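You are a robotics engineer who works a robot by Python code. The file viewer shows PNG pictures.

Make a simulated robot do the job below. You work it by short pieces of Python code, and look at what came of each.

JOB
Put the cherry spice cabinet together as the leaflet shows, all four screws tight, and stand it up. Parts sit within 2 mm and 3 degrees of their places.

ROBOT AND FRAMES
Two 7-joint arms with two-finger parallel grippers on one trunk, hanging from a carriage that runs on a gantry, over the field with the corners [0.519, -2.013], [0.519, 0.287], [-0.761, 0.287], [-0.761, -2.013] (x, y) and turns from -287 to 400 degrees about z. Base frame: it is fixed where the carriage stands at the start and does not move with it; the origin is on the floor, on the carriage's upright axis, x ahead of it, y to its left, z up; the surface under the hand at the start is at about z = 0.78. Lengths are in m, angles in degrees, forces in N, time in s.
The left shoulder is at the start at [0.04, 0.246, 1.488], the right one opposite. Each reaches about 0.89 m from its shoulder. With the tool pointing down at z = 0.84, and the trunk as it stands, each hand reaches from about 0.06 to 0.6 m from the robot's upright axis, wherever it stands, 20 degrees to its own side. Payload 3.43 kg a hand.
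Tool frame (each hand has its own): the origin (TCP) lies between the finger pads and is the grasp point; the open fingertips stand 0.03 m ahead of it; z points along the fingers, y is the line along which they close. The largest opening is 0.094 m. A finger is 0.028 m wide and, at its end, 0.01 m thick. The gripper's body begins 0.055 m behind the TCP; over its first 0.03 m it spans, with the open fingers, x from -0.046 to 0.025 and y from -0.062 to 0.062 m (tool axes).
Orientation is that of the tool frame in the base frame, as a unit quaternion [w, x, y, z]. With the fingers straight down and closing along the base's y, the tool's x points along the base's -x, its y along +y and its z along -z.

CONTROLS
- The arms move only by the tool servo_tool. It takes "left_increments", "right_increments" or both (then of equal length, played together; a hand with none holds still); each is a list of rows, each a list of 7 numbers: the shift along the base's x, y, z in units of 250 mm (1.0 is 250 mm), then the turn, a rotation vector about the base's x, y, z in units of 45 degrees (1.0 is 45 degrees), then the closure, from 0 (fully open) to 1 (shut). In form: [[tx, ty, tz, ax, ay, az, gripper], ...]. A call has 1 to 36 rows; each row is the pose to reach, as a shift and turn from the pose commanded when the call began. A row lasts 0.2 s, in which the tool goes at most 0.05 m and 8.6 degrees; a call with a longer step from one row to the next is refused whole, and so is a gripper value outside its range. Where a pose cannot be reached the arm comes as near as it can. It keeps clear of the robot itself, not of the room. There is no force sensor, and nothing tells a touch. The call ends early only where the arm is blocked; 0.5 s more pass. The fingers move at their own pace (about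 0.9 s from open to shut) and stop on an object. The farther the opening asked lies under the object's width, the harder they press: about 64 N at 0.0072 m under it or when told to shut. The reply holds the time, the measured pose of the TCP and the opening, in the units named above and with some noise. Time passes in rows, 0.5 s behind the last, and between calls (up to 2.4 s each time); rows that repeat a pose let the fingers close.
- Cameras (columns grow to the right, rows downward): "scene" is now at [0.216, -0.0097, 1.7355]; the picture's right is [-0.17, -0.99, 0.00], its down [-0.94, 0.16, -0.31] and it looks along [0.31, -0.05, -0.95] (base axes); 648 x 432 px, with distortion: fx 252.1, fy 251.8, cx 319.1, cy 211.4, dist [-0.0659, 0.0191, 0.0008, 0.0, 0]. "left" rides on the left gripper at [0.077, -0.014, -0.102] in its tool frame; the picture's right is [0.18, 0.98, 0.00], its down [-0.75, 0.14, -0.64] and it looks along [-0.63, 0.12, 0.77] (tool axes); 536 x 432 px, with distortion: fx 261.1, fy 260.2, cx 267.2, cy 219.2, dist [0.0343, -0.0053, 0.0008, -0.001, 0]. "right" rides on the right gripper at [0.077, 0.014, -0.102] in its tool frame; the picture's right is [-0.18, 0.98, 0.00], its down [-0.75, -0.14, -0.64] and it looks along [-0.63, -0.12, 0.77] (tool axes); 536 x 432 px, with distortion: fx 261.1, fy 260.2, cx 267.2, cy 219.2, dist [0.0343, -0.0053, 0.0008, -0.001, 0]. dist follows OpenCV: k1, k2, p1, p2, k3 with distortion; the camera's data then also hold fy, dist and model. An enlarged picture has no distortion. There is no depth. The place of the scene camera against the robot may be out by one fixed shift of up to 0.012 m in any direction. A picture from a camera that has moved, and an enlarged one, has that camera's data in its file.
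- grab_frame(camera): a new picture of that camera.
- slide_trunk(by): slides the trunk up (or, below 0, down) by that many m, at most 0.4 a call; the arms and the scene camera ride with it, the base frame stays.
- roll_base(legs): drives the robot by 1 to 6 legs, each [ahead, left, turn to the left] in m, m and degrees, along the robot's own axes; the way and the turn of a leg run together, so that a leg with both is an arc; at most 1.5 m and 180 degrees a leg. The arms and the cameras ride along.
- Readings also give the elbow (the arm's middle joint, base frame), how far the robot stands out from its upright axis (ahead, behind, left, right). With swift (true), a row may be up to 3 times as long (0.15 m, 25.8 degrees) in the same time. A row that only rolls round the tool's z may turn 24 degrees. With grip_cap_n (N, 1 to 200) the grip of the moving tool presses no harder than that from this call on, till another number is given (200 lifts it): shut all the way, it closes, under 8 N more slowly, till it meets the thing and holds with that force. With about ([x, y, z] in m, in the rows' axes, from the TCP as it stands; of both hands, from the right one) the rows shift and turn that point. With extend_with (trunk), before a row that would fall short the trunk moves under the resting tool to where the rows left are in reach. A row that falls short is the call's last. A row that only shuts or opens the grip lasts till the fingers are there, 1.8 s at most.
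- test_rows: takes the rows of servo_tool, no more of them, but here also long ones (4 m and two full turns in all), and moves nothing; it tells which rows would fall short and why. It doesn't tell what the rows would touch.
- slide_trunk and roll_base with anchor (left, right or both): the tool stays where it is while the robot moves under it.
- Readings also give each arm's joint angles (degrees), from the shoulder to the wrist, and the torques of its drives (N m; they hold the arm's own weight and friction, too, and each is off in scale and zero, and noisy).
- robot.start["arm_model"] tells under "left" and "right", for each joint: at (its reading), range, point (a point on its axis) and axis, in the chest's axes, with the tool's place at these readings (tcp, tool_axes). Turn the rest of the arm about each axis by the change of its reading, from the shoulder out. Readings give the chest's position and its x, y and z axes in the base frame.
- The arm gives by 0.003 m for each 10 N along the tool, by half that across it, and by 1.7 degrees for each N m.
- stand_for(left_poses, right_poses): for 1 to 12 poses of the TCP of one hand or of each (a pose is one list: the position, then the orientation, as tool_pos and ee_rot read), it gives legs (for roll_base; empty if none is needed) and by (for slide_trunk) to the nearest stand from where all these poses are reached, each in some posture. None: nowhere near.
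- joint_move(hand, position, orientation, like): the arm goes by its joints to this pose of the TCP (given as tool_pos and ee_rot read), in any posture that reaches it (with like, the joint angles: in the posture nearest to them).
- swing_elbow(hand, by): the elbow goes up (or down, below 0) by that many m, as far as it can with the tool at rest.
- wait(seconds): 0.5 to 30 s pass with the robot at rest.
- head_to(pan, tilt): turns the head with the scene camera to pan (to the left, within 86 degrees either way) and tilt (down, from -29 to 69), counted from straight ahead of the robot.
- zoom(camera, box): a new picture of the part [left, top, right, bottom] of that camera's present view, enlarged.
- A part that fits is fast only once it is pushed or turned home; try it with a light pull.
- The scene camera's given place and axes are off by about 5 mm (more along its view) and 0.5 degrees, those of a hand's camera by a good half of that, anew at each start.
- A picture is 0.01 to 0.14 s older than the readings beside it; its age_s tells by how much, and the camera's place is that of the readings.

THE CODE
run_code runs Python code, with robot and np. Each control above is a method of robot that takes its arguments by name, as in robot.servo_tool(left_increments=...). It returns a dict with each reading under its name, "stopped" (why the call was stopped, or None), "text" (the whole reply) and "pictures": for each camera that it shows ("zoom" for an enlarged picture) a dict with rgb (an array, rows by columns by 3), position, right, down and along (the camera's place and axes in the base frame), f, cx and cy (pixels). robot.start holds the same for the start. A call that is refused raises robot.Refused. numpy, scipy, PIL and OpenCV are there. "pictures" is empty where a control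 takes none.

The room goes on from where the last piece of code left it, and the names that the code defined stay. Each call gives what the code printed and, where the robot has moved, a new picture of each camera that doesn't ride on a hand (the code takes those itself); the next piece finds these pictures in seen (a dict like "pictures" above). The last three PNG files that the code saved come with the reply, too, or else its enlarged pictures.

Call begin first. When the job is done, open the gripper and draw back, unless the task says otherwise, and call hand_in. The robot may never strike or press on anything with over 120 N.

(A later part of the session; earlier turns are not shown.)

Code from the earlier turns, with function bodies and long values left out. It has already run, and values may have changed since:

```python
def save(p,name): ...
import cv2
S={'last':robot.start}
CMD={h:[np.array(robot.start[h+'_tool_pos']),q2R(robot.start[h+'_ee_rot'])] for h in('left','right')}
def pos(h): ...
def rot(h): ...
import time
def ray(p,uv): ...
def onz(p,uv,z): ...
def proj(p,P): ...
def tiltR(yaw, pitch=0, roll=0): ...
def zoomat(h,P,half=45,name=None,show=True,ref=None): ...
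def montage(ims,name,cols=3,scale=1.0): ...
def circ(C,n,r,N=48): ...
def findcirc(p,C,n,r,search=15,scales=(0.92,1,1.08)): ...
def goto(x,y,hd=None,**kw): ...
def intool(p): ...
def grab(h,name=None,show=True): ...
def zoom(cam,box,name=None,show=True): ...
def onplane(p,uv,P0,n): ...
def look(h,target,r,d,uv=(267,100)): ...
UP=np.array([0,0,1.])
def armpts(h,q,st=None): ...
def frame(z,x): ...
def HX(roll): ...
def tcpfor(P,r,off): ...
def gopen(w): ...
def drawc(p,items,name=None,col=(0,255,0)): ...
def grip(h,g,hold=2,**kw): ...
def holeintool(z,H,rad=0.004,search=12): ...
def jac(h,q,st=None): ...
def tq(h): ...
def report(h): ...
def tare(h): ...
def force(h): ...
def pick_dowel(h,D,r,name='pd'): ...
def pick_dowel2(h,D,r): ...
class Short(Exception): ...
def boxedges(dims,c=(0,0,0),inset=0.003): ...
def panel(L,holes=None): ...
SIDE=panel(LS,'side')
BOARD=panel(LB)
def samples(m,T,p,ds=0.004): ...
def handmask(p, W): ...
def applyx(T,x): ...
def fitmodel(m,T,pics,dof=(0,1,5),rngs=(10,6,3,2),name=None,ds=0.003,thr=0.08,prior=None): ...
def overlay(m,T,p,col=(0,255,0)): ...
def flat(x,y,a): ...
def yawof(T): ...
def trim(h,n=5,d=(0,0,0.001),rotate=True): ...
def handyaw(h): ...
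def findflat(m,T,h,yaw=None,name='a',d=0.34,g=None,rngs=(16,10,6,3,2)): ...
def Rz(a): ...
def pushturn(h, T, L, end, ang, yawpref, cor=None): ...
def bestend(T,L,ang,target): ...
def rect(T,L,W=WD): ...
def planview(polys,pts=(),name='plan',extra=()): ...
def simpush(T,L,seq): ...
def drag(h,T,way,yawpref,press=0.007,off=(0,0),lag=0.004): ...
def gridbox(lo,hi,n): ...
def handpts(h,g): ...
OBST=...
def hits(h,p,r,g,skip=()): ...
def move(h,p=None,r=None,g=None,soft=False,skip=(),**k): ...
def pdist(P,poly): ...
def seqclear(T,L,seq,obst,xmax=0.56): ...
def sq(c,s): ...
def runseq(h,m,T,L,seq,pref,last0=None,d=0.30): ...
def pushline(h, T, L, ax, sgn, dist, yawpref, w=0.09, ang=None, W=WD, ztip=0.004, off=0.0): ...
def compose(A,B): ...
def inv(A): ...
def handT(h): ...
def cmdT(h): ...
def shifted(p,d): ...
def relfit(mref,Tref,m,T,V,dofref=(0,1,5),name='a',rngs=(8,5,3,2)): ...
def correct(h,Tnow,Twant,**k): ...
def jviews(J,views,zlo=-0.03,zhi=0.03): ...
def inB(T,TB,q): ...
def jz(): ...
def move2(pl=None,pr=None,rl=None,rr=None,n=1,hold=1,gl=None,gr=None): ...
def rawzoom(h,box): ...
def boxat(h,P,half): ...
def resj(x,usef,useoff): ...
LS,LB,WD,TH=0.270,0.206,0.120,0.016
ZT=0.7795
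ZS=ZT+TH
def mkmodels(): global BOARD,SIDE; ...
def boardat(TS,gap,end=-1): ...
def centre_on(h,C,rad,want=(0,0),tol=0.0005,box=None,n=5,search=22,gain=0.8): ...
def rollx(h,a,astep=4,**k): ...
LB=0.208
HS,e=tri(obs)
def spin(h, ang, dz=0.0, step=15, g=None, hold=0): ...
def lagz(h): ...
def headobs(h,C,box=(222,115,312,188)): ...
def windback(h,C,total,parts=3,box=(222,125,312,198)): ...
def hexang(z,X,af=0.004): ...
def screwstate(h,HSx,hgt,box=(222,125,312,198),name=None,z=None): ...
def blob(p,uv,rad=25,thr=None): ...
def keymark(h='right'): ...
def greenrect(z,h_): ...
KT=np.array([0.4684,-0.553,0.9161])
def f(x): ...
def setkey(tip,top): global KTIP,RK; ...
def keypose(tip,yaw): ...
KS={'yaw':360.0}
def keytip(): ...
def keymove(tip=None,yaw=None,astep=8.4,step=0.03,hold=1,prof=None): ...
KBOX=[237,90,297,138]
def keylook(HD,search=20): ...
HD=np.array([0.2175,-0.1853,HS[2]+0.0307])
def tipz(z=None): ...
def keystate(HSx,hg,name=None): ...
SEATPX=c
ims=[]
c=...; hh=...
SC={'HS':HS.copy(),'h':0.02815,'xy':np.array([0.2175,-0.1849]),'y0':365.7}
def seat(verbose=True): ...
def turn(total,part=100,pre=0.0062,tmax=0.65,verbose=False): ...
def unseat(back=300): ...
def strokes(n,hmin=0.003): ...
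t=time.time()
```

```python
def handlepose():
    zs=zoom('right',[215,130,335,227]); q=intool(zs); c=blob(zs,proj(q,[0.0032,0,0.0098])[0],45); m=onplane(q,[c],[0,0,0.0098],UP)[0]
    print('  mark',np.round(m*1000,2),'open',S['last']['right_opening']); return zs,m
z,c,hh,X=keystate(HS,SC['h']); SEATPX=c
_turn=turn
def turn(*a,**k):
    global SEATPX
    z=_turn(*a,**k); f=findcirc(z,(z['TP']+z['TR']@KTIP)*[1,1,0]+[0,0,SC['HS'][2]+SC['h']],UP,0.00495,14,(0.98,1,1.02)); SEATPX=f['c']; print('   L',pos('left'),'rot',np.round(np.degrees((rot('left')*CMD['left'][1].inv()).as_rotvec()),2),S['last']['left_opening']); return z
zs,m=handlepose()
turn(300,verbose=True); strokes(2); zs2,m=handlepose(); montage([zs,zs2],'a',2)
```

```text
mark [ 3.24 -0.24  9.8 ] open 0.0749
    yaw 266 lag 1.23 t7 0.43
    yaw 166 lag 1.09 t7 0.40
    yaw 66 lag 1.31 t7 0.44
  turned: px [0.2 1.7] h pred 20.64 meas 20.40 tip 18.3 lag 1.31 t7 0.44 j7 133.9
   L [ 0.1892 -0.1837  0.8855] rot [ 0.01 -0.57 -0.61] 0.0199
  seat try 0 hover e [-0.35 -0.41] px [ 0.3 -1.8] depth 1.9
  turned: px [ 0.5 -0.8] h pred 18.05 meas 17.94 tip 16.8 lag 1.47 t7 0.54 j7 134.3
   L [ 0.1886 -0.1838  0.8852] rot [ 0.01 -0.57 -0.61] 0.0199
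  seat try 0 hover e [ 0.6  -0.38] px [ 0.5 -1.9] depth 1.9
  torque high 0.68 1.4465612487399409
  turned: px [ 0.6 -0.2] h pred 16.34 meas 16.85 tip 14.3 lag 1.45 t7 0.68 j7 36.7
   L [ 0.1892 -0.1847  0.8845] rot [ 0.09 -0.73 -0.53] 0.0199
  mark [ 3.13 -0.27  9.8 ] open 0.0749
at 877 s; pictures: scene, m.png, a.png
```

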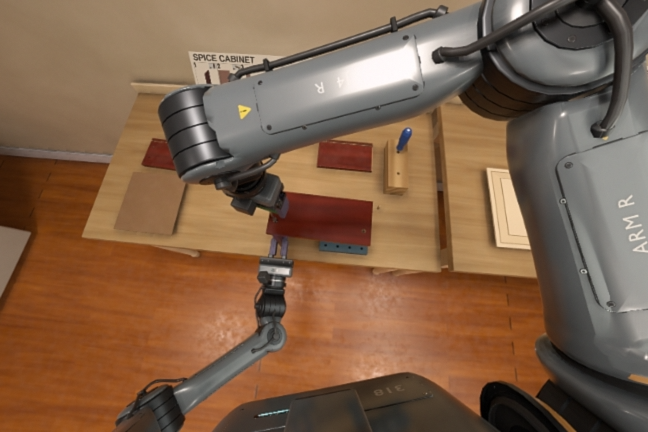

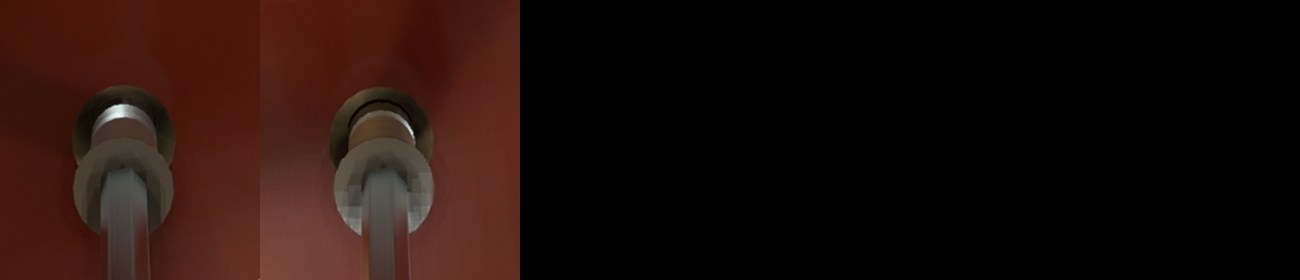

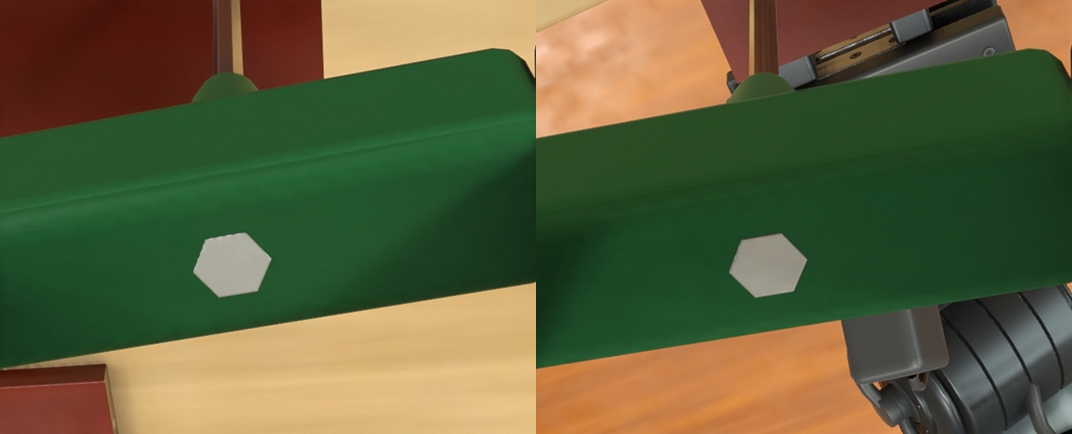

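```python
def strokes(n,hmin=0.003,tmax=1.3):
    ims=[]
    for i in range(n):
        if SC['h']-0.0025<hmin: break
        unseat(); seat(); ims.append(turn(300,tmax=tmax)['rgb'][20:300,130:390])
        if abs(KS['yaw']-(SC['y0']-300))>1 or S['last']['left_opening']>SC.get('lo',0.0199)+0.0005: print('stop'); break
    if ims: montage(ims,'m',len(ims))
turn(100,tmax=1.3); strokes(3)
```

```text
turned: px [0.3 0. ] h pred 15.71 meas 15.48 tip 13.9 lag 1.63 t7 0.59 j7 134.6
   L [ 0.1893 -0.1844  0.8845] rot [-0.07 -0.57 -0.7 ] 0.0199
  seat try 0 hover e [-0.02 -0.06] px [ 0.3 -2. ] depth 2.0
  turned: px [ 0.5 -1.1] h pred 13.12 meas 13.16 tip 11.5 lag 1.63 t7 0.75 j7 134.0
   L [ 0.188  -0.1837  0.8851] rot [ 0.01 -0.65 -0.78] 0.0199
  seat try 0 hover e [ 0.47 -0.33] px [ 0.5 -2. ] depth 0.8
  seat try 1 hover e [-0.29  0.29] px [ 0.9 -1.9] depth 0.6
  seat try 2 hover e [-0.52  0.13] px [ 0.9 -1.9] depth 1.2
  turned: px [ 1.  -0.9] h pred 10.64 meas 10.96 tip 9.2 lag 1.47 t7 0.85 j7 133.7
   L [ 0.19   -0.184   0.8852] rot [ 0.01 -0.57 -0.78] 0.0199
  seat try 0 hover e [0.49 0.21] px [ 0.3 -2. ] depth 0.3
  seat try 1 hover e [-0.13 -0.54] px [ 0.4 -1.9] depth 1.5
  turned: px [ 0.6 -1. ] h pred 8.27 meas 8.31 tip 7.2 lag 1.88 t7 0.85 j7 134.1
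   L [ 0.189  -0.1837  0.8852] rot [ 0.09 -0.49 -1.02] 0.0201
at 956 s; pictures: scene, m.png
```

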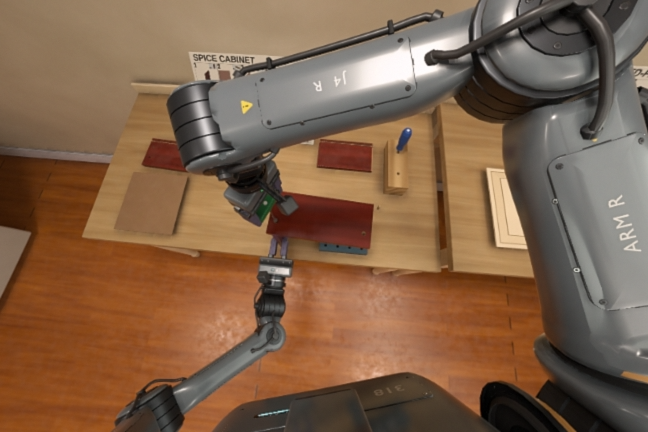

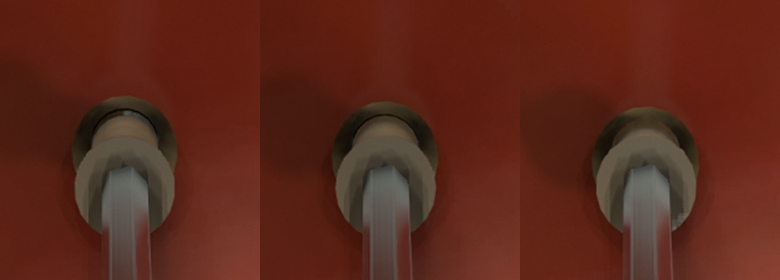

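```python
keymove([*SC['xy'],HS[2]+SC['h']-0.006],KS['yaw']+2.5); report('left')
move('left',[0.188,-0.1845,0.8853],hold=1)
a=grab('left')
grip('left',gopen(0.0245),3); b=grab('left')
move('left',[0.221,-0.1845,0.8853],step=0.006,hold=1); c=grab('left')
grip('left',gopen(0.021),2); grip('left',1.0,3); report('left'); d=grab('left')
z,cc,hh,X=keystate(HS,SC['h']); print(cc-SEATPX,hh,X)
montage([a,b,c,d],'m',2)
```

```text
left cmd [ 0.188 -0.185  0.884] read-cmd [1.  1.  1.2] rot [-0.07 -0.49 -0.7 ] tq [ 3.58 -0.84  1.98  6.74  0.49  0.26  0.67] open 0.0201
left at [ 0.189  -0.1841  0.8852] err mm [ 1.   0.4 -0.1] ang 0.9 open 0.0201
left opening 0.0252 None
left at [ 0.2212 -0.1846  0.8857] err mm [ 0.2 -0.1  0.4] ang 1.2 open 0.0201
left opening 0.0215 None
left opening 0.0199 None
left cmd [ 0.221  -0.1845  0.8853] read-cmd [ 0.3 -0.7  1.3] rot [ 0.41 -0.16 -0.69] tq [ 5.01 -0.78  3.19  4.84  0.51  0.2   0.46] open 0.0199
[0.1155 2.2493] 0.008281508361867251 [ 0.2197 -0.1862  1.0115]
at 964 s; pictures: scene, m.png
```

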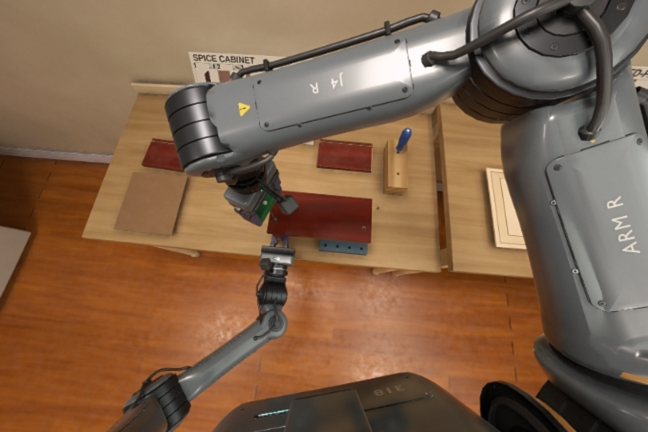

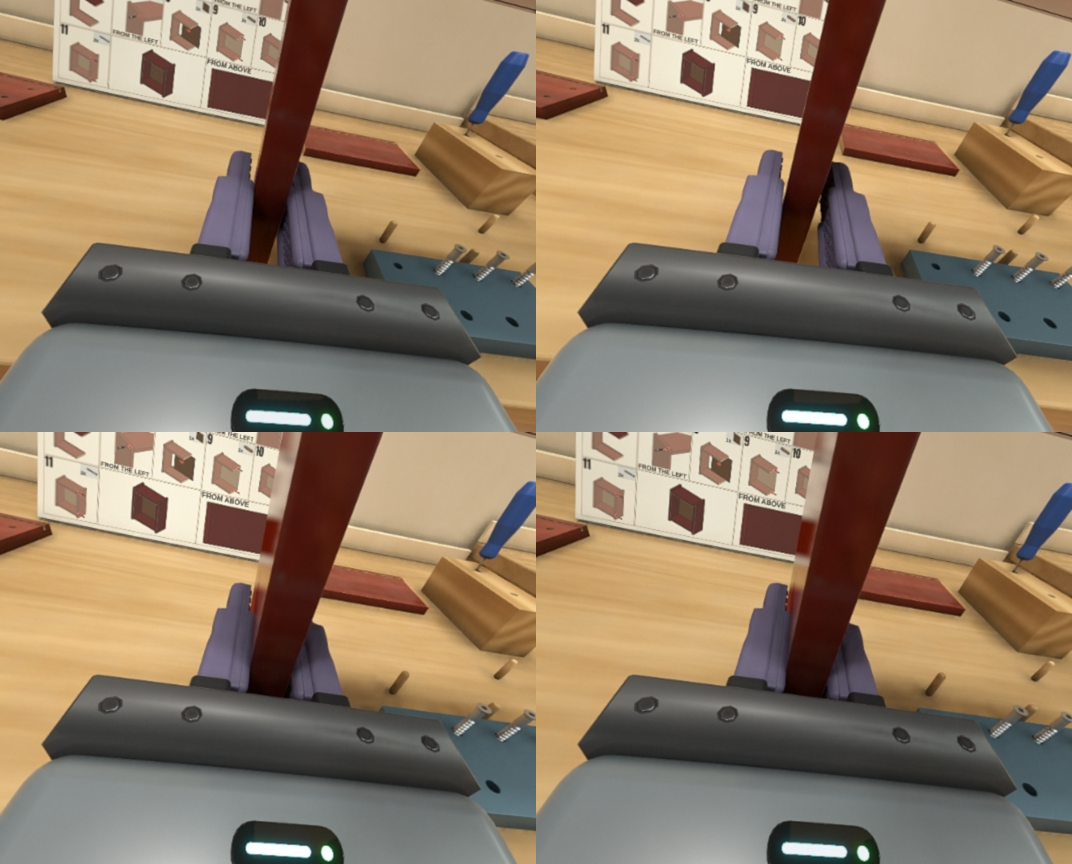

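```python
SC['xy']=np.array([0.2192,-0.1858]); SC['h']=0.0088; SC['HS'][:2]=SC['xy']
keymove([*SC['xy'],HS[2]+SC['h']-0.005]); keymove(None,65.7)
def seat(verbose=True):
    HSx=SC['HS']
    for attempt in range(4):
        HDx=np.array([*SC['xy'],HSx[2]+SC['h']]); tg=[]
        keymove(HDx+[0,0,0.0035])
        for i in range(3):
            z,X,e,a,q=keylook(HDx,16); tg.append(keytip()[:2]+e[:2])
            if np.linalg.norm(e[:2])<0.0006 or i==2: break
            keymove([*np.mean(tg,0),HDx[2]+0.0035-0.0007*(i+1)])
        xy=0.6*np.mean(tg,0)+0.4*SC['xy']; SC['xy']=xy; S['hover']=z
        keymove([*xy,HDx[2]-0.002],step=0.002,hold=0); keymove([*xy,HDx[2]-0.006],step=0.002)
        z,c,hh,X=keystate(HSx,SC['h']); dpx=c-SEATPX; dep=HDx[2]-tipz(z)
        if verbose: print('  seat try',attempt,'hover e',np.round(e[:2]*1000,2),'px',np.round(dpx,1),'depth %.1f'%(dep*1000))
        if abs(dpx[0])<2.0 and -3.2<dpx[1]<2.5: return z
        S['fail']=z
    raise Short('not seated')
strokes(2)
```

```text
seat try 0 hover e [-0.36  0.17] px [0.4 0.5] depth 2.3
  turned: px [0.5 0.6] h pred 6.30 meas 5.75 tip 4.3 lag 2.29 t7 1.01 j7 133.7
   L [ 0.2213 -0.1853  0.8866] rot [ 0.42 -0.25 -1.67] 0.0199
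  seat try 0 hover e [-0.37 -0.35] px [ 0.3 -1.7] depth 1.8
  turned: px [ 0.5 -0.9] h pred 3.58 meas 3.45 tip 1.2 lag 2.04 t7 1.13 j7 134.0
   L [ 0.2202 -0.1848  0.8849] rot [ 0.41 -0.08 -1.83] 0.0199
at 1011 s; pictures: scene, m.png
```

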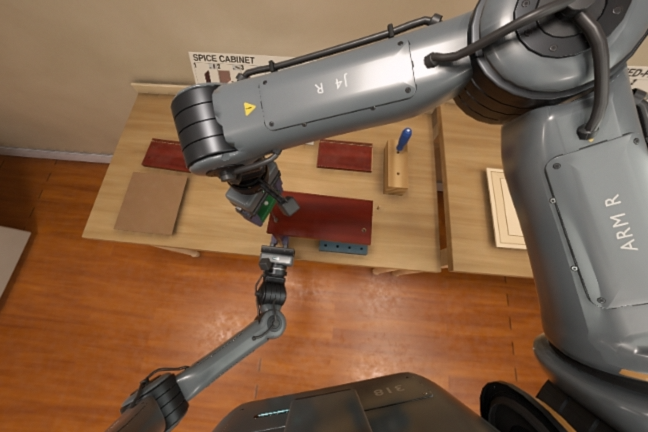

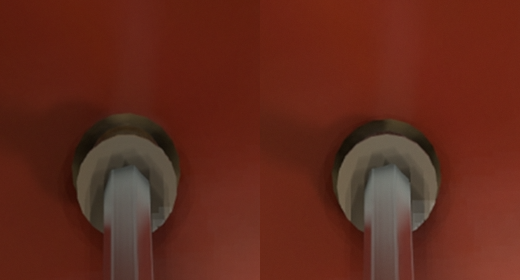

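```python
LOG=[]
def fineturn(total,stepd=6,pre=0.0062,jump=0.35):
    HSx=SC['HS']; n=int(round(total/stepd)); ts=[]
    for k in range(n):
        SC['h']-=0.003*stepd/360
        keymove([*SC['xy'],HSx[2]+SC['h']-pre],KS['yaw']-stepd,hold=0)
        t7=tq('right')[6]; ts.append(t7); LOG.append((SC['h']*1000,t7,lagz('right'),lagz('left')))
        if k>=3 and t7>SC.get('run',1.15)+jump: print('  torque up at h %.2f'%(SC['h']*1000)); break
    print(np.round(np.array(LOG[-len(ts):]).T,2).tolist()); return k<n-1 or t7>SC.get('run',1.15)+jump
unseat(); seat(); turn(120,part=40,tmax=1.45,verbose=True)
done=fineturn(180); z,c,hh,X=keystate(HS,SC['h']); save(z,'a.png'); print(done,c-SEATPX,KS['yaw'])
```

```text
seat try 0 hover e [0.5  0.02] px [ 0.2 -1.4] depth 1.7
    yaw 326 lag 2.04 t7 1.02
    yaw 286 lag 2.29 t7 1.14
    yaw 246 lag 2.13 t7 1.12
  turned: px [ 0.3 -1.2] h pred 2.58 meas -0.48 tip 1.1 lag 2.13 t7 1.12 j7 -41.1
   L [ 0.2229 -0.1842  0.8865] rot [ 0.5  -0.41 -1.91] 0.0199
[[2.53, 2.48, 2.43, 2.38, 2.33, 2.28, 2.23, 2.18, 2.13, 2.08, 2.03, 1.98, 1.93, 1.88, 1.83, 1.78, 1.73, 1.68, 1.63, 1.58, 1.53, 1.48, 1.43, 1.38, 1.33, 1.28, 1.23, 1.18, 1.13, 1.08], [1.12, 1.14, 1.14, 1.13, 1.05, 1.11, 1.17, 1.15, 1.15, 1.17, 1.16, 1.08, 1.17, 1.18, 1.13, 1.09, 1.01, 1.18, 1.09, 1.1, 1.17, 1.1, 1.09, 1.2, 1.22, 1.11, 1.19, 1.18, 1.02, 1.13], [2.31, 2.41, 2.26, 2.5, 2.37, 2.47, 2.32, 2.12, 2.44, 2.45, 2.48, 2.41, 2.09, 2.09, 2.27, 2.29, 2.23, 2.32, 2.26, 2.36, 2.26, 2.3, 2.35, 2.21, 2.34, 2.25, 2.18, 2.17, 2.63, 2.14], [-1.99, -1.75, -1.83, -1.91, -1.67, -1.91, -1.75, -1.75, -1.99, -1.91, -1.75, -1.75, -1.83, -1.83, -1.75, -1.99, -1.91, -1.91, -1.91, -1.75, -1.91, -1.99, -1.75, -1.75, -1.83, -1.99, -1.91, -1.91, -1.83, -1.83]]
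False [0.3732 1.9825] 65.69999999999999
at 1050 s; pictures: scene, a.png
```

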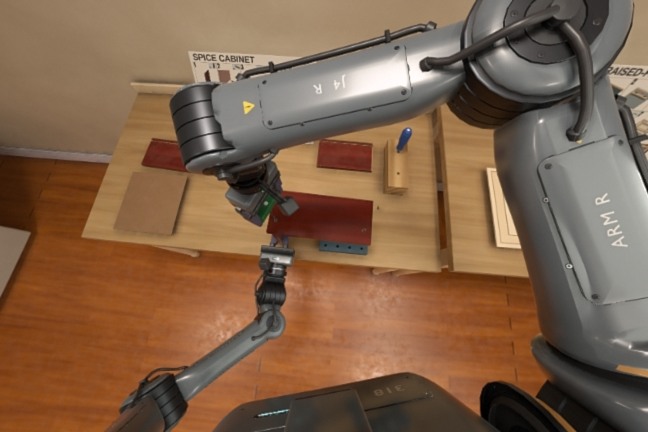

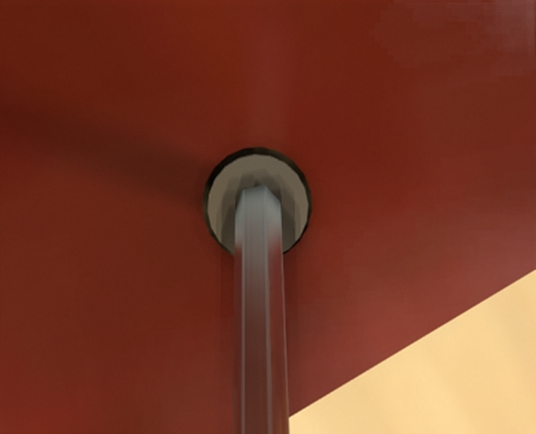

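```python
SC['run']=1.17
unseat(); zs=seat()
done=fineturn(300,stepd=4,jump=0.3); z,c,hh,X=keystate(HS,SC['h']); montage([S['hover'],z],'a',2); print(done,c-SEATPX,KS['yaw'])
```

```text
seat try 0 hover e [-0.  -0.1] px [0.6 0. ] depth 2.1
  torque up at h 0.08
[[1.04, 1.01, 0.98, 0.94, 0.91, 0.88, 0.84, 0.81, 0.78, 0.74, 0.71, 0.68, 0.64, 0.61, 0.58, 0.54, 0.51, 0.48, 0.44, 0.41, 0.38, 0.34, 0.31, 0.28, 0.24, 0.21, 0.18, 0.14, 0.11, 0.08], [1.07, 1.21, 1.19, 1.22, 1.13, 1.1, 1.08, 1.22, 1.22, 0.97, 1.0, 1.16, 1.16, 1.15, 1.23, 1.17, 1.14, 1.21, 1.24, 1.23, 1.21, 1.25, 1.14, 1.23, 1.14, 1.21, 1.17, 1.2, 1.41, 1.62], [2.21, 2.54, 2.3, 2.28, 2.49, 2.21, 2.5, 2.54, 2.4, 2.62, 2.42, 2.68, 2.62, 2.77, 2.36, 2.36, 2.41, 2.3, 2.33, 2.38, 2.37, 2.37, 2.31, 2.26, 2.69, 2.31, 2.33, 2.41, 2.66, 3.12], [-1.34, -1.75, -1.83, -1.91, -1.91, -1.75, -1.67, -1.91, -1.75, -1.83, -1.91, -1.83, -1.91, -1.99, -1.99, -1.75, -1.91, -1.99, -1.91, -1.91, -1.99, -1.91, -1.99, -2.07, -1.83, -1.99, -1.91, -1.99, -2.07, -2.56]]
True [0.8614 2.1381] 245.7
at 1084 s; pictures: scene, a.png
```

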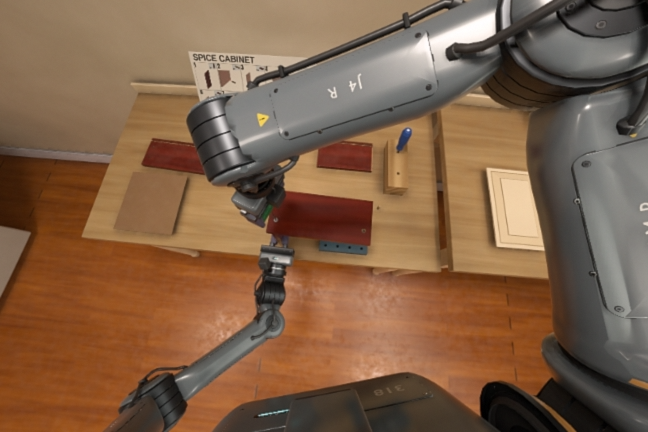

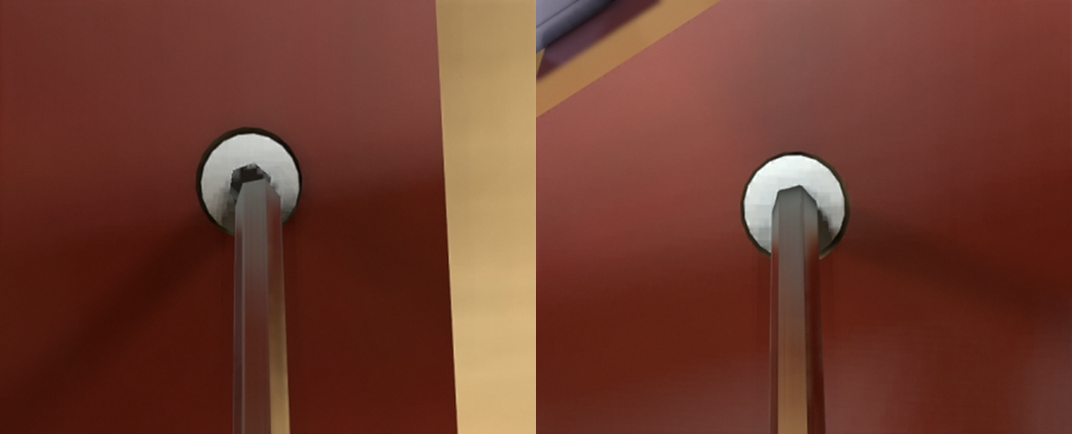

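```python
def tighten(n,stepd=3,tmax=2.5,pre=0.0068):
    for k in range(n):
        SC['h']-=0.003*stepd/360
        keymove([*SC['xy'],SC['HS'][2]+SC['h']-pre],KS['yaw']-stepd,hold=1)
        t7=tq('right')[6]; print('  yaw %.1f t7 %.2f lagR %.2f lagL %.2f openR %.4f openL %.4f'%(KS['yaw'],t7,lagz('right'),lagz('left'),S['last']['right_opening'],S['last']['left_opening']))
        if t7>tmax or S['last']['right_opening']>SC.get('ro',0.0749)+0.0012: break
tighten(5,tmax=2.3); z,c,hh,X=keystate(HS,0); zs,m=handlepose(); montage([z,zs],'a',2)
```

```text
yaw 242.7 t7 1.48 lagR 3.48 lagL -2.56 openR 0.0749 openL 0.0199
  yaw 239.7 t7 1.84 lagR 3.55 lagL -2.72 openR 0.0749 openL 0.0199
  yaw 236.7 t7 2.03 lagR 3.98 lagL -3.13 openR 0.0749 openL 0.0199
  yaw 233.7 t7 2.19 lagR 4.20 lagL -3.45 openR 0.0749 openL 0.0198
  yaw 230.7 t7 2.26 lagR 4.23 lagL -3.53 openR 0.0749 openL 0.0198
  mark [ 3.06 -0.32  9.8 ] open 0.0749
at 1088 s; pictures: scene, a.png
```

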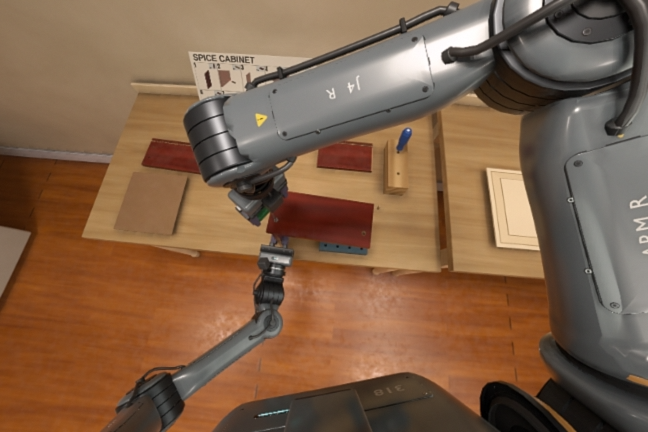

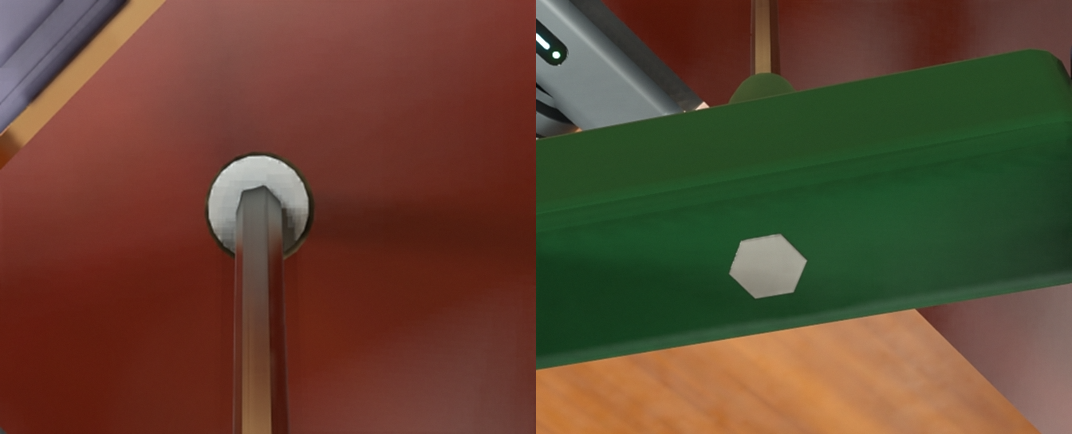

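```python
tighten(3,stepd=2,tmax=2.55)
```

```text
yaw 228.7 t7 2.45 lagR 4.54 lagL -3.86 openR 0.0749 openL 0.0198
  yaw 226.7 t7 2.47 lagR 4.39 lagL -4.18 openR 0.0749 openL 0.0203
  yaw 224.7 t7 2.53 lagR 4.34 lagL -4.18 openR 0.0749 openL 0.0204
at 1091 s; pictures: scene
```

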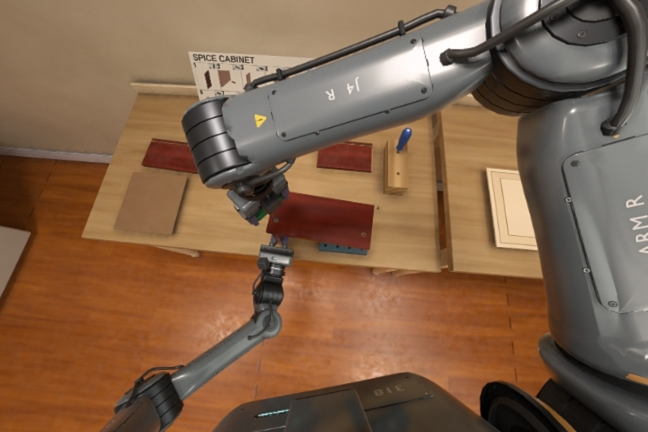

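```python
def release_key():
    for k in range(8):
        if tq('right')[6]<0.35: break
        keymove(None,KS['yaw']+min(3,max(1,tq('right')[6]*2)),hold=1); print('  relax t7',tq('right')[6],'lag',round(lagz('right'),2),round(lagz('left'),2))
    keymove([*SC['xy'],SC['HS'][2]-0.002],hold=0); keymove([*SC['xy'],SC['HS'][2]+0.03],step=0.006)
release_key(); z=zoomat('right',SC['HS'],30,'a'); report('left')
```

```text
relax t7 1.62 lag 2.77 -3.13
  relax t7 1.07 lag 1.67 -1.99
  relax t7 0.48 lag 0.92 -1.02
  relax t7 0.32 lag 0.43 -0.94
left cmd [ 0.221  -0.1845  0.8853] read-cmd [1.9 0.  0.8] rot [ 0.33 -0.08  0.03] tq [ 4.76 -0.35  3.2   5.16  0.69 -0.19  0.45] open 0.0198
at 1095 s; pictures: scene, a.png
```

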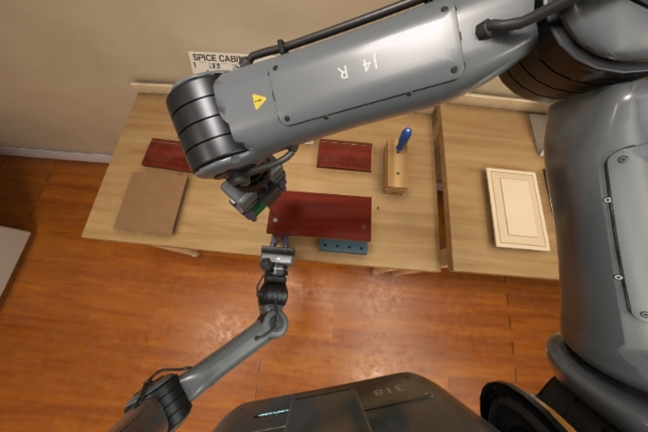

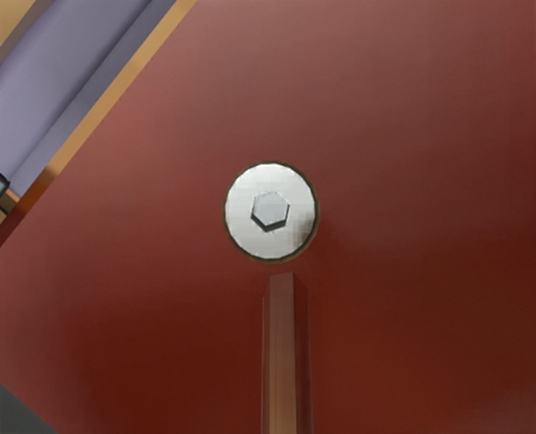

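```python
def key_home():
    keymove(keytip()+[0,0,0.03],None,hold=0)
    keymove(None,60,hold=0)
    keymove([0.33,-0.50,keytip()[2]],20,hold=0); keymove([0.44,-0.553,0.95],0,hold=0); keymove([0.4675,-0.553,0.868],0)
    KH=np.array([0.4675,-0.553,0.8483]); z=zoom('right',[222,75,312,148]); f=findcirc(z,KH,UP,0.0047,20); X=onz(z,f['c'],KH[2])[0]; e=X-(z['TP']+z['TR']@KTIP)
    print('hole',X,'e',e*1000,f['q']); save(drawc(z,[circ(X,UP,f['r'])]),'a.png')
    assert np.linalg.norm(e[:2])<0.005 and f['q']>0.35
    xy=keytip()[:2]+e[:2]; keymove([*xy,0.853]); tare('right')
    for zz in(0.842,0.83,0.81,0.795,0.7872):
        keymove([*xy,zz],step=0.008); d=tipz()-zz; print(zz,round(d*1000,1),np.round(force('right')[:3],1))
        if d>0.004 and zz>0.79: raise Short('key stuck')
    grip('right',0.0,4); move('right',CMD['right'][0]+[0,0,0.04],step=0.015); move('right',CMD['right'][0]+[-0.01,0,0.05],tiltR(0),hold=1)
    OBST['green']=((0.456,-0.592,0.78),(0.483,-0.515,0.918))
    return zoomat('right',[KT+[0,0.04,0],KT-[0,0.04,0]],15,'b')
z=key_home()
```

```text
hole [ 0.469  -0.5545  0.8483] e [  0.3069  -1.6815 -22.0418] 0.9166666666666666
0.842 3.1 [-1.5  0.5  1.3]
0.83 3.0 [-0.5  1.2  1.3]
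0.81 3.0 [0.4 1.4 0.7]
0.795 3.1 [ 0.9  1.8 -0.6]
0.7872 3.2 [-0.9  2.   2. ]
right opening 0.0938 None
right at [ 0.4712 -0.5569  0.9705] err mm [-0.1 -2.3  3.2] ang 0.6 open 0.0938
right at [ 0.4631 -0.5553  1.021 ] err mm [ 1.8 -0.7  3.7] ang 0.7 open 0.0938
at 1116 s; pictures: scene, a.png, b.png
```

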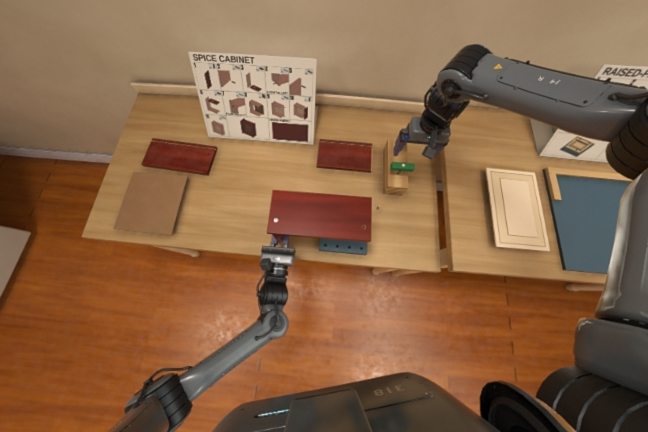

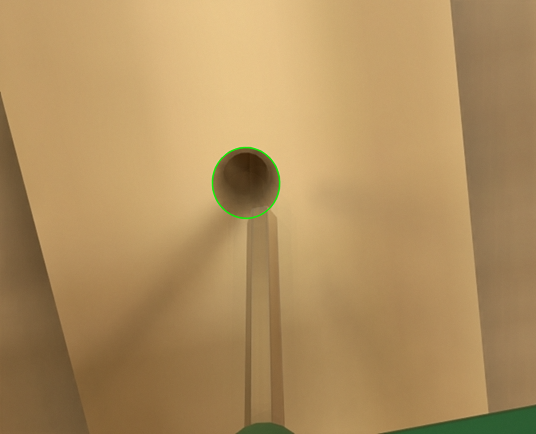

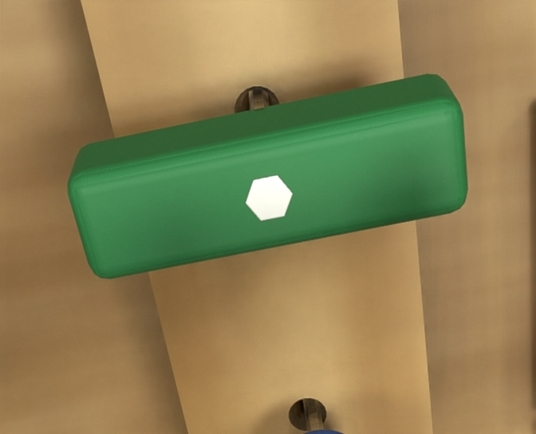

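```python
move('right',[0.38,-0.52,1.06],tiltR(30),quiet=True); trim('right',5)
move('left',[0.221,-0.1845,0.93],step=0.008,quiet=True); move('left',[0.221,-0.10,0.96],step=0.012,hold=1)
rollx('left',-90); rollx('left',-90,hold=1); report('left')
move('left',[0.221,-0.058,0.912],step=0.01,hold=1); tare('left')
for zz in(0.903,0.901,0.899,0.897,0.895):
    move('left',[0.221,-0.058,zz],hold=1,quiet=True); w=force('left'); print(zz,pos('left'),np.round(w,1))
    if w[2]>6: break
```

```text
right trim mm [ 1.26 -1.58  2.14] deg [-0.31  0.27 -0.09]
left at [ 0.2222 -0.0993  0.9605] err mm [1.2 0.7 0.5] ang 0.1 open 0.0198
left at [ 0.2192 -0.1     0.9603] err mm [-1.8  0.   0.3] ang 0.3 open 0.0198
left at [ 0.2221 -0.1005  0.9588] err mm [ 1.1 -0.5 -1.2] ang 0.2 open 0.0198
left cmd [ 0.221 -0.1    0.96 ] read-cmd [ 1.1 -0.5 -1.2] rot [ 0.17  0.   -0.03] tq [ 6.87  1.66  4.76 10.53  0.94  2.04 -0.03] open 0.0198
left at [ 0.2205 -0.0592  0.9119] err mm [-0.5 -1.2 -0.1] ang 0.2 open 0.0198
0.903 [ 0.2208 -0.0587  0.9013] [-2.8  1.4  2.7  0.1  0.4 -0. ]
0.901 [ 0.2212 -0.0585  0.9019] [-3.6  0.2  1.9  0.1  0.3  0.5]
0.899 [ 0.2212 -0.0574  0.8995] [-3.5  0.5  3.2  0.2  0.6  0.4]
0.897 [ 0.222  -0.0591  0.8968] [-2.   0.2  2.8  0.3  0.5  0.2]
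0.895 [ 0.2217 -0.0574  0.8971] [-2.3 -0.4  7.6 -0.2 -0.2 -0. ]
at 1140 s; pictures: scene
```

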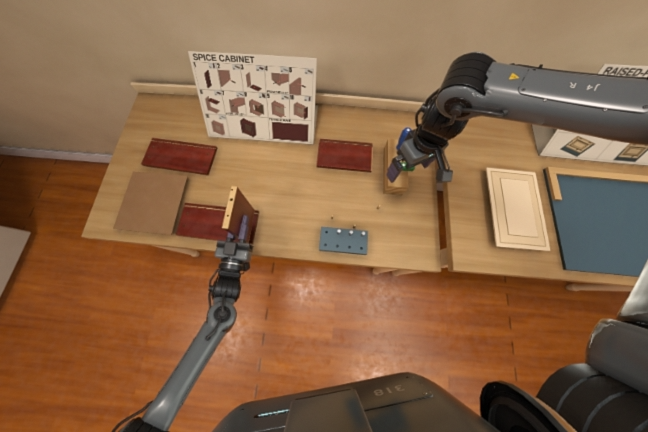

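```python
move('left',[0.221,-0.058,0.8965],hold=1,quiet=True); grip('left',gopen(0.05),4)
move('left',[0.10,-0.058,0.90],step=0.015); move('left',[0.06,0.0,1.10]); move('left',[0.06,0.02,1.16],HX(-90))
move('right',[0.30,-0.50,1.10],tiltR(30),quiet=True)
goto(0.03,-0.25,0); trim('right')
Tb1=findflat(BOARD,flat(0.5562,-0.3665,-0.25),'right',yaw=10,name='a',rngs=(6,3,2),d=0.36)
```

```text
left opening 0.0498 None
left at [ 0.0998 -0.0582  0.8999] err mm [-0.2 -0.2 -0.1] ang 0.2 open 0.0498
left at [ 0.0582 -0.0008  1.0987] err mm [-1.8 -0.8 -1.3] ang 0.2 open 0.0498
left at [0.0606 0.0209 1.1577] err mm [ 0.6  0.9 -2.3] ang 0.4 open 0.0498
base [ 0.0317 -0.2507  0.1   ] chest z 1.3884 L [0.3367 0.0592 1.1572] R [ 0.4351 -0.504   1.1013]
right trim mm [-0.34 -0.76  0.1 ] deg [ 0.  0. -0.]
  fit pos [ 0.5577 -0.3683  0.7875] eul [0.   0.   0.03] n 299 inl 0.88
at 1158 s; pictures: scene, a.png
```

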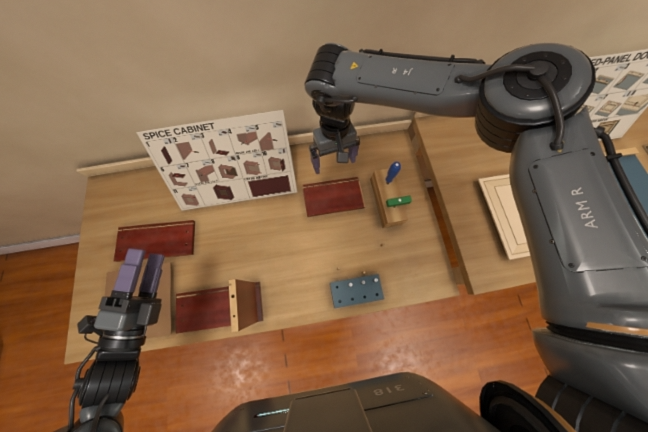

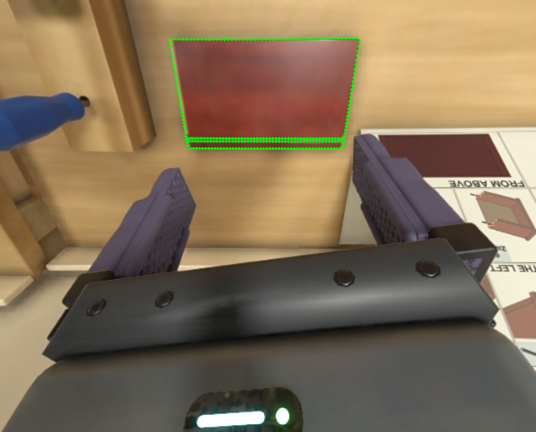

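```python
def pushline(h,T,L,ax,sgn,dist,yawpref,w=0.09,ang=None,W=None,ztip=0.005,off=0.0,side=0.0):
    W=WD if W is None else W
    P,M=T; a=yawof(T) if ang is None else ang; M2=Rz(a); d=M2[:,ax]*sgn; half=(W if ax==0 else L)/2; sv=M2[:,1-ax]*side
    y=a+(0 if ax==0 else 90); y=y+180*np.round((yawpref-y)/180)
    f0=P-d*(half+0.0143)+M2[:,1-ax]*off; f0[2]=ZT+0.03+ztip
    move(h,f0-d*0.012+[0,0,0.06],tiltR(y),g=gopen(w),quiet=True,hold=2)
    move(h,f0-d*0.012,step=0.02,quiet=True,hold=1)
    if pos(h)[2]-CMD[h][0][2]>0.005:
        move(h,CMD[h][0]+[0,0,0.05]); raise Short('landed on something')
    move(h,f0+d*0.002,step=0.005,quiet=True)
    move(h,f0+d*dist+sv,step=0.008,quiet=True,hold=1)
    move(h,f0+d*(dist-0.008)+sv,quiet=True); move(h,f0+d*(dist-0.008)+sv+[0,0,0.06],quiet=True)
    return (P+d*dist+sv,M2)
goto(0.085,-0.25,0); trim('right',4)
Tp=pushline('right',Tb1,LB,0,-1,0.14,0,ang=0,side=0.055)
Tb1=findflat(BOARD,Tp,'right',yaw=20,name='a',rngs=(10,6,3,2))
```

```text
base [ 0.0798 -0.2507  0.1   ] chest z 1.3887 L [0.39   0.0604 1.1566] R [ 0.6283 -0.3591  1.0337]
right trim mm [-0.87 -0.33  0.22] deg [0.   0.   0.06]
  fit pos [ 0.4173 -0.3251  0.7875] eul [0.   0.   0.22] n 296 inl 0.81
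at 1173 s; pictures: scene, a.png
```

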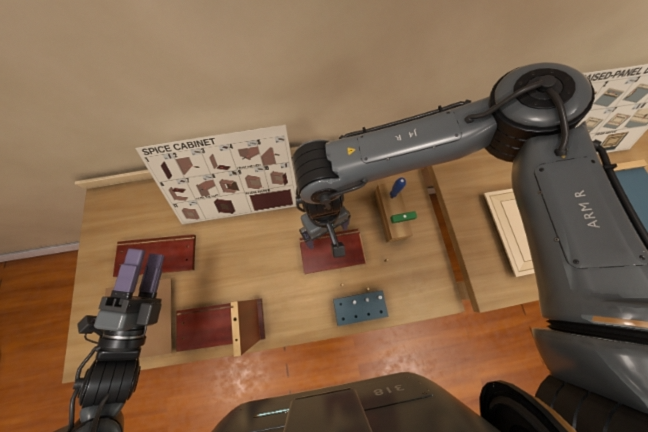

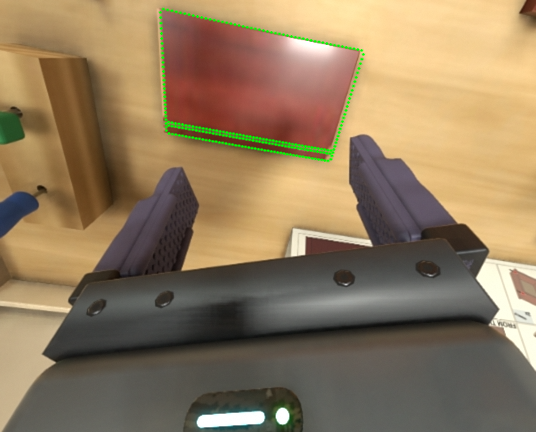

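```python
move('right',[0.40,-0.40,1.02],tiltR(150),quiet=True)
Tp=pushline('right',Tb1,LB,1,1,0.135,270,w=0.07,ang=0)
move('right',[0.40,-0.28,1.0],tiltR(200),quiet=True)
Tb1=findflat(BOARD,Tp,'right',yaw=170,name='a',rngs=(8,5,3,2))
goto(-0.05,-0.22,10); trim('right',4)
move('right',[0.30,-0.25,1.0],tiltR(100,20),quiet=True)
V=jviews(np.array([0.245,-0.058,0.81]),[(100,35,0.26)])
TB=fitmodel(SIDE,flat(0.244,0.057,-0.5),[V[0][1]],name='b')
```

```text
fit pos [ 0.4176 -0.1858  0.7875] eul [ 0.   0.  -0.1] n 284 inl 0.82
base [-0.0496 -0.2211  9.8   ] chest z 1.3905 L [0.2023 0.1377 1.1569] R [ 0.2515 -0.1067  1.0156]
right trim mm [0.2  0.43 0.72] deg [ 0.06 -0.    0.03]
  fit pos [0.2466 0.0599 0.7875] eul [ 0.    0.   -1.98] n 60 inl 0.47
at 1203 s; pictures: scene, a.png, b.png
```

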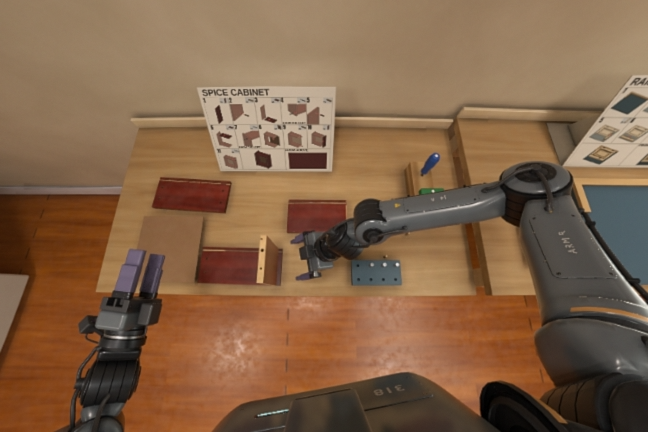

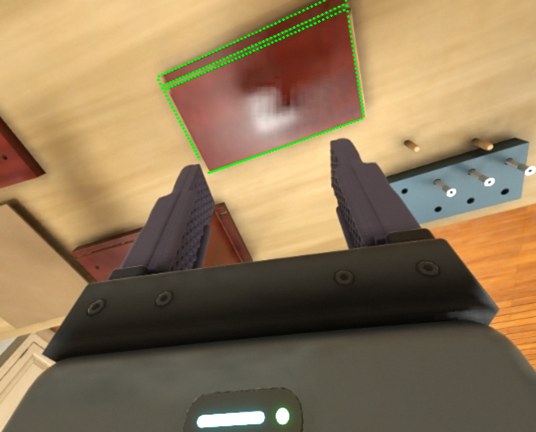

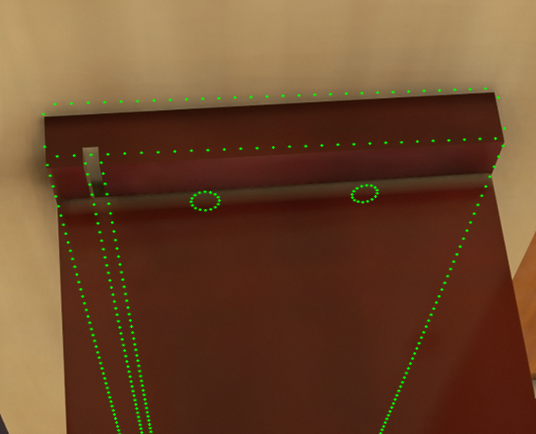

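```python
def assemble(parts):
    A=dict(edges=[],circ=[],boxes=[])
    for m,(P,M) in parts:
        A['edges']+=[(P+M@a,P+M@b,M@n0,M@n1) for a,b,n0,n1 in m['edges']]
        A['circ']+=[(P+M@c,M@n,r_) for c,n,r_ in m['circ']]
        A['boxes']+=[(P+M@c,np.abs(M@hd)) for c,hd in m['boxes']]
    return A
I0=(np.zeros(3),np.eye(3))
LMOD=assemble([(SIDE,I0),(BOARD,boardat(I0,0,-1))]); UMOD=assemble([(SIDE,I0),(BOARD,boardat(I0,0,-1)),(BOARD,boardat(I0,0,1))])
print(onz(V[0][1],[(44,117),(494,92)],ZT))
TB=fitmodel(LMOD,flat(0.245,0.059,0.3),list(V[0]),name='b',rngs=(12,8,4,2))
move('right',[0.36,-0.25,0.98],tiltR(100,0),quiet=True)
look('right',Tb1[0],tiltR(10,-15),0.28,(267,110)); p=grab('right')
Tb1=fitmodel(BOARD,flat(0.4176,-0.188,0),[p],rngs=(4,2),name='a')
```

```text
[[ 0.3025 -0.0726  0.7795]
 [ 0.1821 -0.0715  0.7795]]
  fit pos [0.244  0.0628 0.7875] eul [ 0.    0.   -0.61] n 366 inl 0.79
  fit pos [ 0.4172 -0.1858  0.7875] eul [ 0.    0.   -0.04] n 271 inl 0.84
at 1207 s; pictures: scene, b.png, a.png
```

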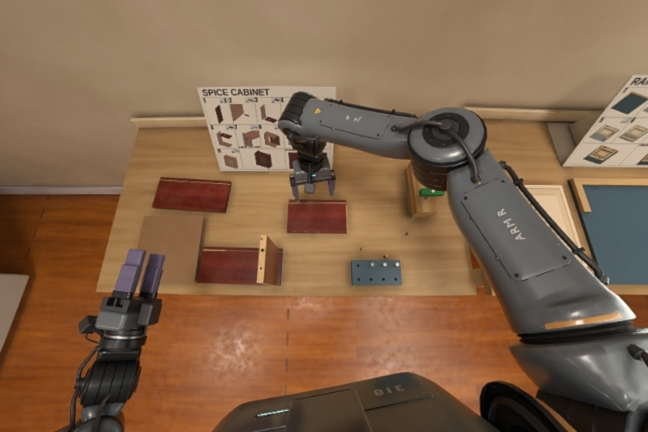

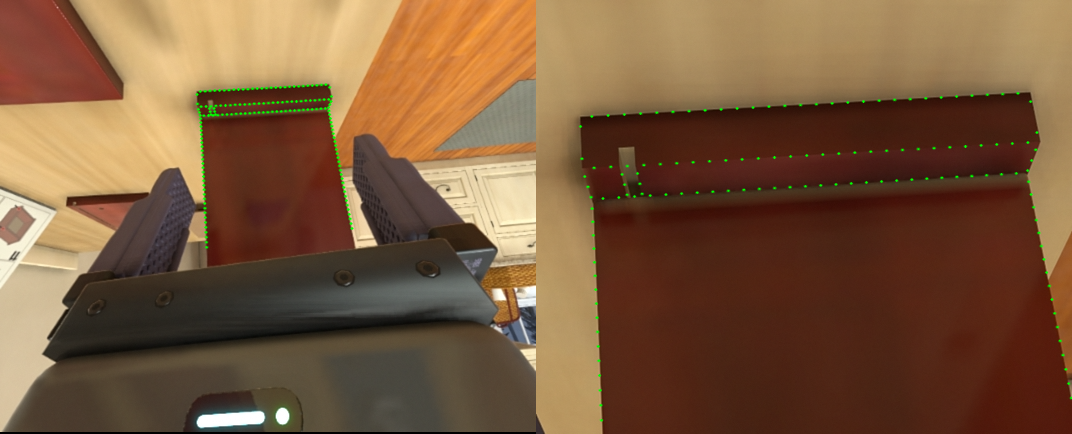

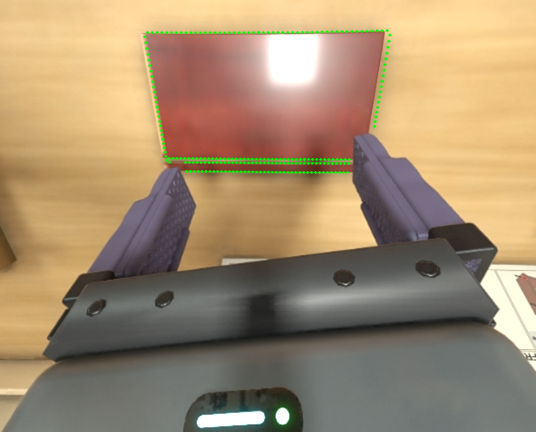

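```python
za=zoomat('right',[[0.36,-0.29,ZS],[0.43,-0.29,ZS]],12); zb=zoomat('right',[[0.36,-0.082,ZS],[0.43,-0.082,ZS]],12)
montage([overlay(BOARD,Tb1,za),overlay(BOARD,Tb1,zb)],'m',2)
Ta=fitmodel(BOARD,Tb1,[za],dof=(0,1),rngs=(10,5,2)); Tb=fitmodel(BOARD,(Tb1[0]-[0,0.002,0],Tb1[1]),[zb],dof=(0,1),rngs=(10,5,2)); print(LB+Tb[0][1]-Ta[0][1])
```

```text
fit pos [ 0.418  -0.185   0.7875] eul [ 0.    0.   -0.04] n 39 inl 0.79
  fit pos [ 0.4178 -0.19    0.7875] eul [ 0.    0.   -0.04] n 41 inl 1.00
0.20296710301907828
at 1207 s; pictures: m.png
```

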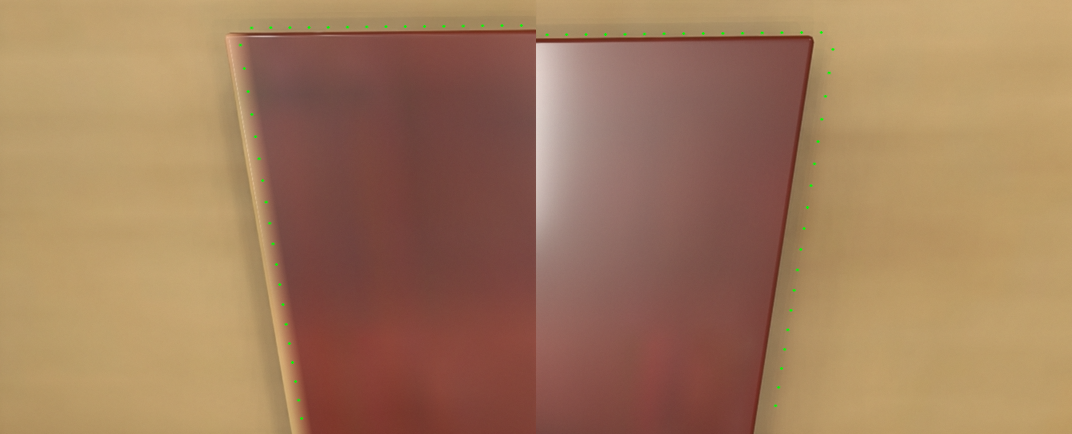

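```python
LB=0.207; mkmodels(); LMOD=assemble([(SIDE,I0),(BOARD,boardat(I0,0,-1))]); UMOD=assemble([(SIDE,I0),(BOARD,boardat(I0,0,-1)),(BOARD,boardat(I0,0,1))])
Tb1=flat(0.4178,-0.189,0)
Tp=pushline('right',Tb1,LB,0,-1,0.14,0,ang=0)
move('right',CMD['right'][0]+[0,0,0.05],tiltR(10),quiet=True)
Tb1=findflat(BOARD,Tp,'right',yaw=10,name='a',rngs=(4,2),d=0.30)
print(rect(Tb1,LB))
assert -0.196<Tb1[0][1]<-0.18
Tp=pushline('right',Tb1,LB,0,-1,Tb1[0][0]-0.171,0,ang=0)
Tb1=findflat(BOARD,Tp,'right',yaw=20,name='b',rngs=(4,2),d=0.30)
```

```text
!!! STOPPED None ['right hand out of reach, approached as far as the arm can: row 2 (row 2: joint 5, 7 at its end (1 is at the shoulder); short by 0.006 m and 0.0 degrees)']
right at [ 0.3069 -0.1851  0.9695] err mm [ 3.6 -0.7 -4.8] ang 0.7 open 0.0901
Traceback (most recent call last):
  File "code128", line 6, in <module>
    Tb1=findflat(BOARD,Tp,'right',yaw=10,name='a',rngs=(4,2),d=0.30)
  File "code50", line 9, in findflat
    look(h,T[0],r,d,(267,100)); p=grab(h)
    ~~~~^^^^^^^^^^^^^^^^^^^^^^
  File "code26", line 3, in look
    return move(h,viewpose(h,target,r,d,uv),r,hold=1,quiet=True)
  File "code56", line 24, in move
    if not res['ok'] and not soft: raise Short(h)
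                                   ^^^^^^^^^^^^^^
Short: right
at 1218 s; pictures: scene
```

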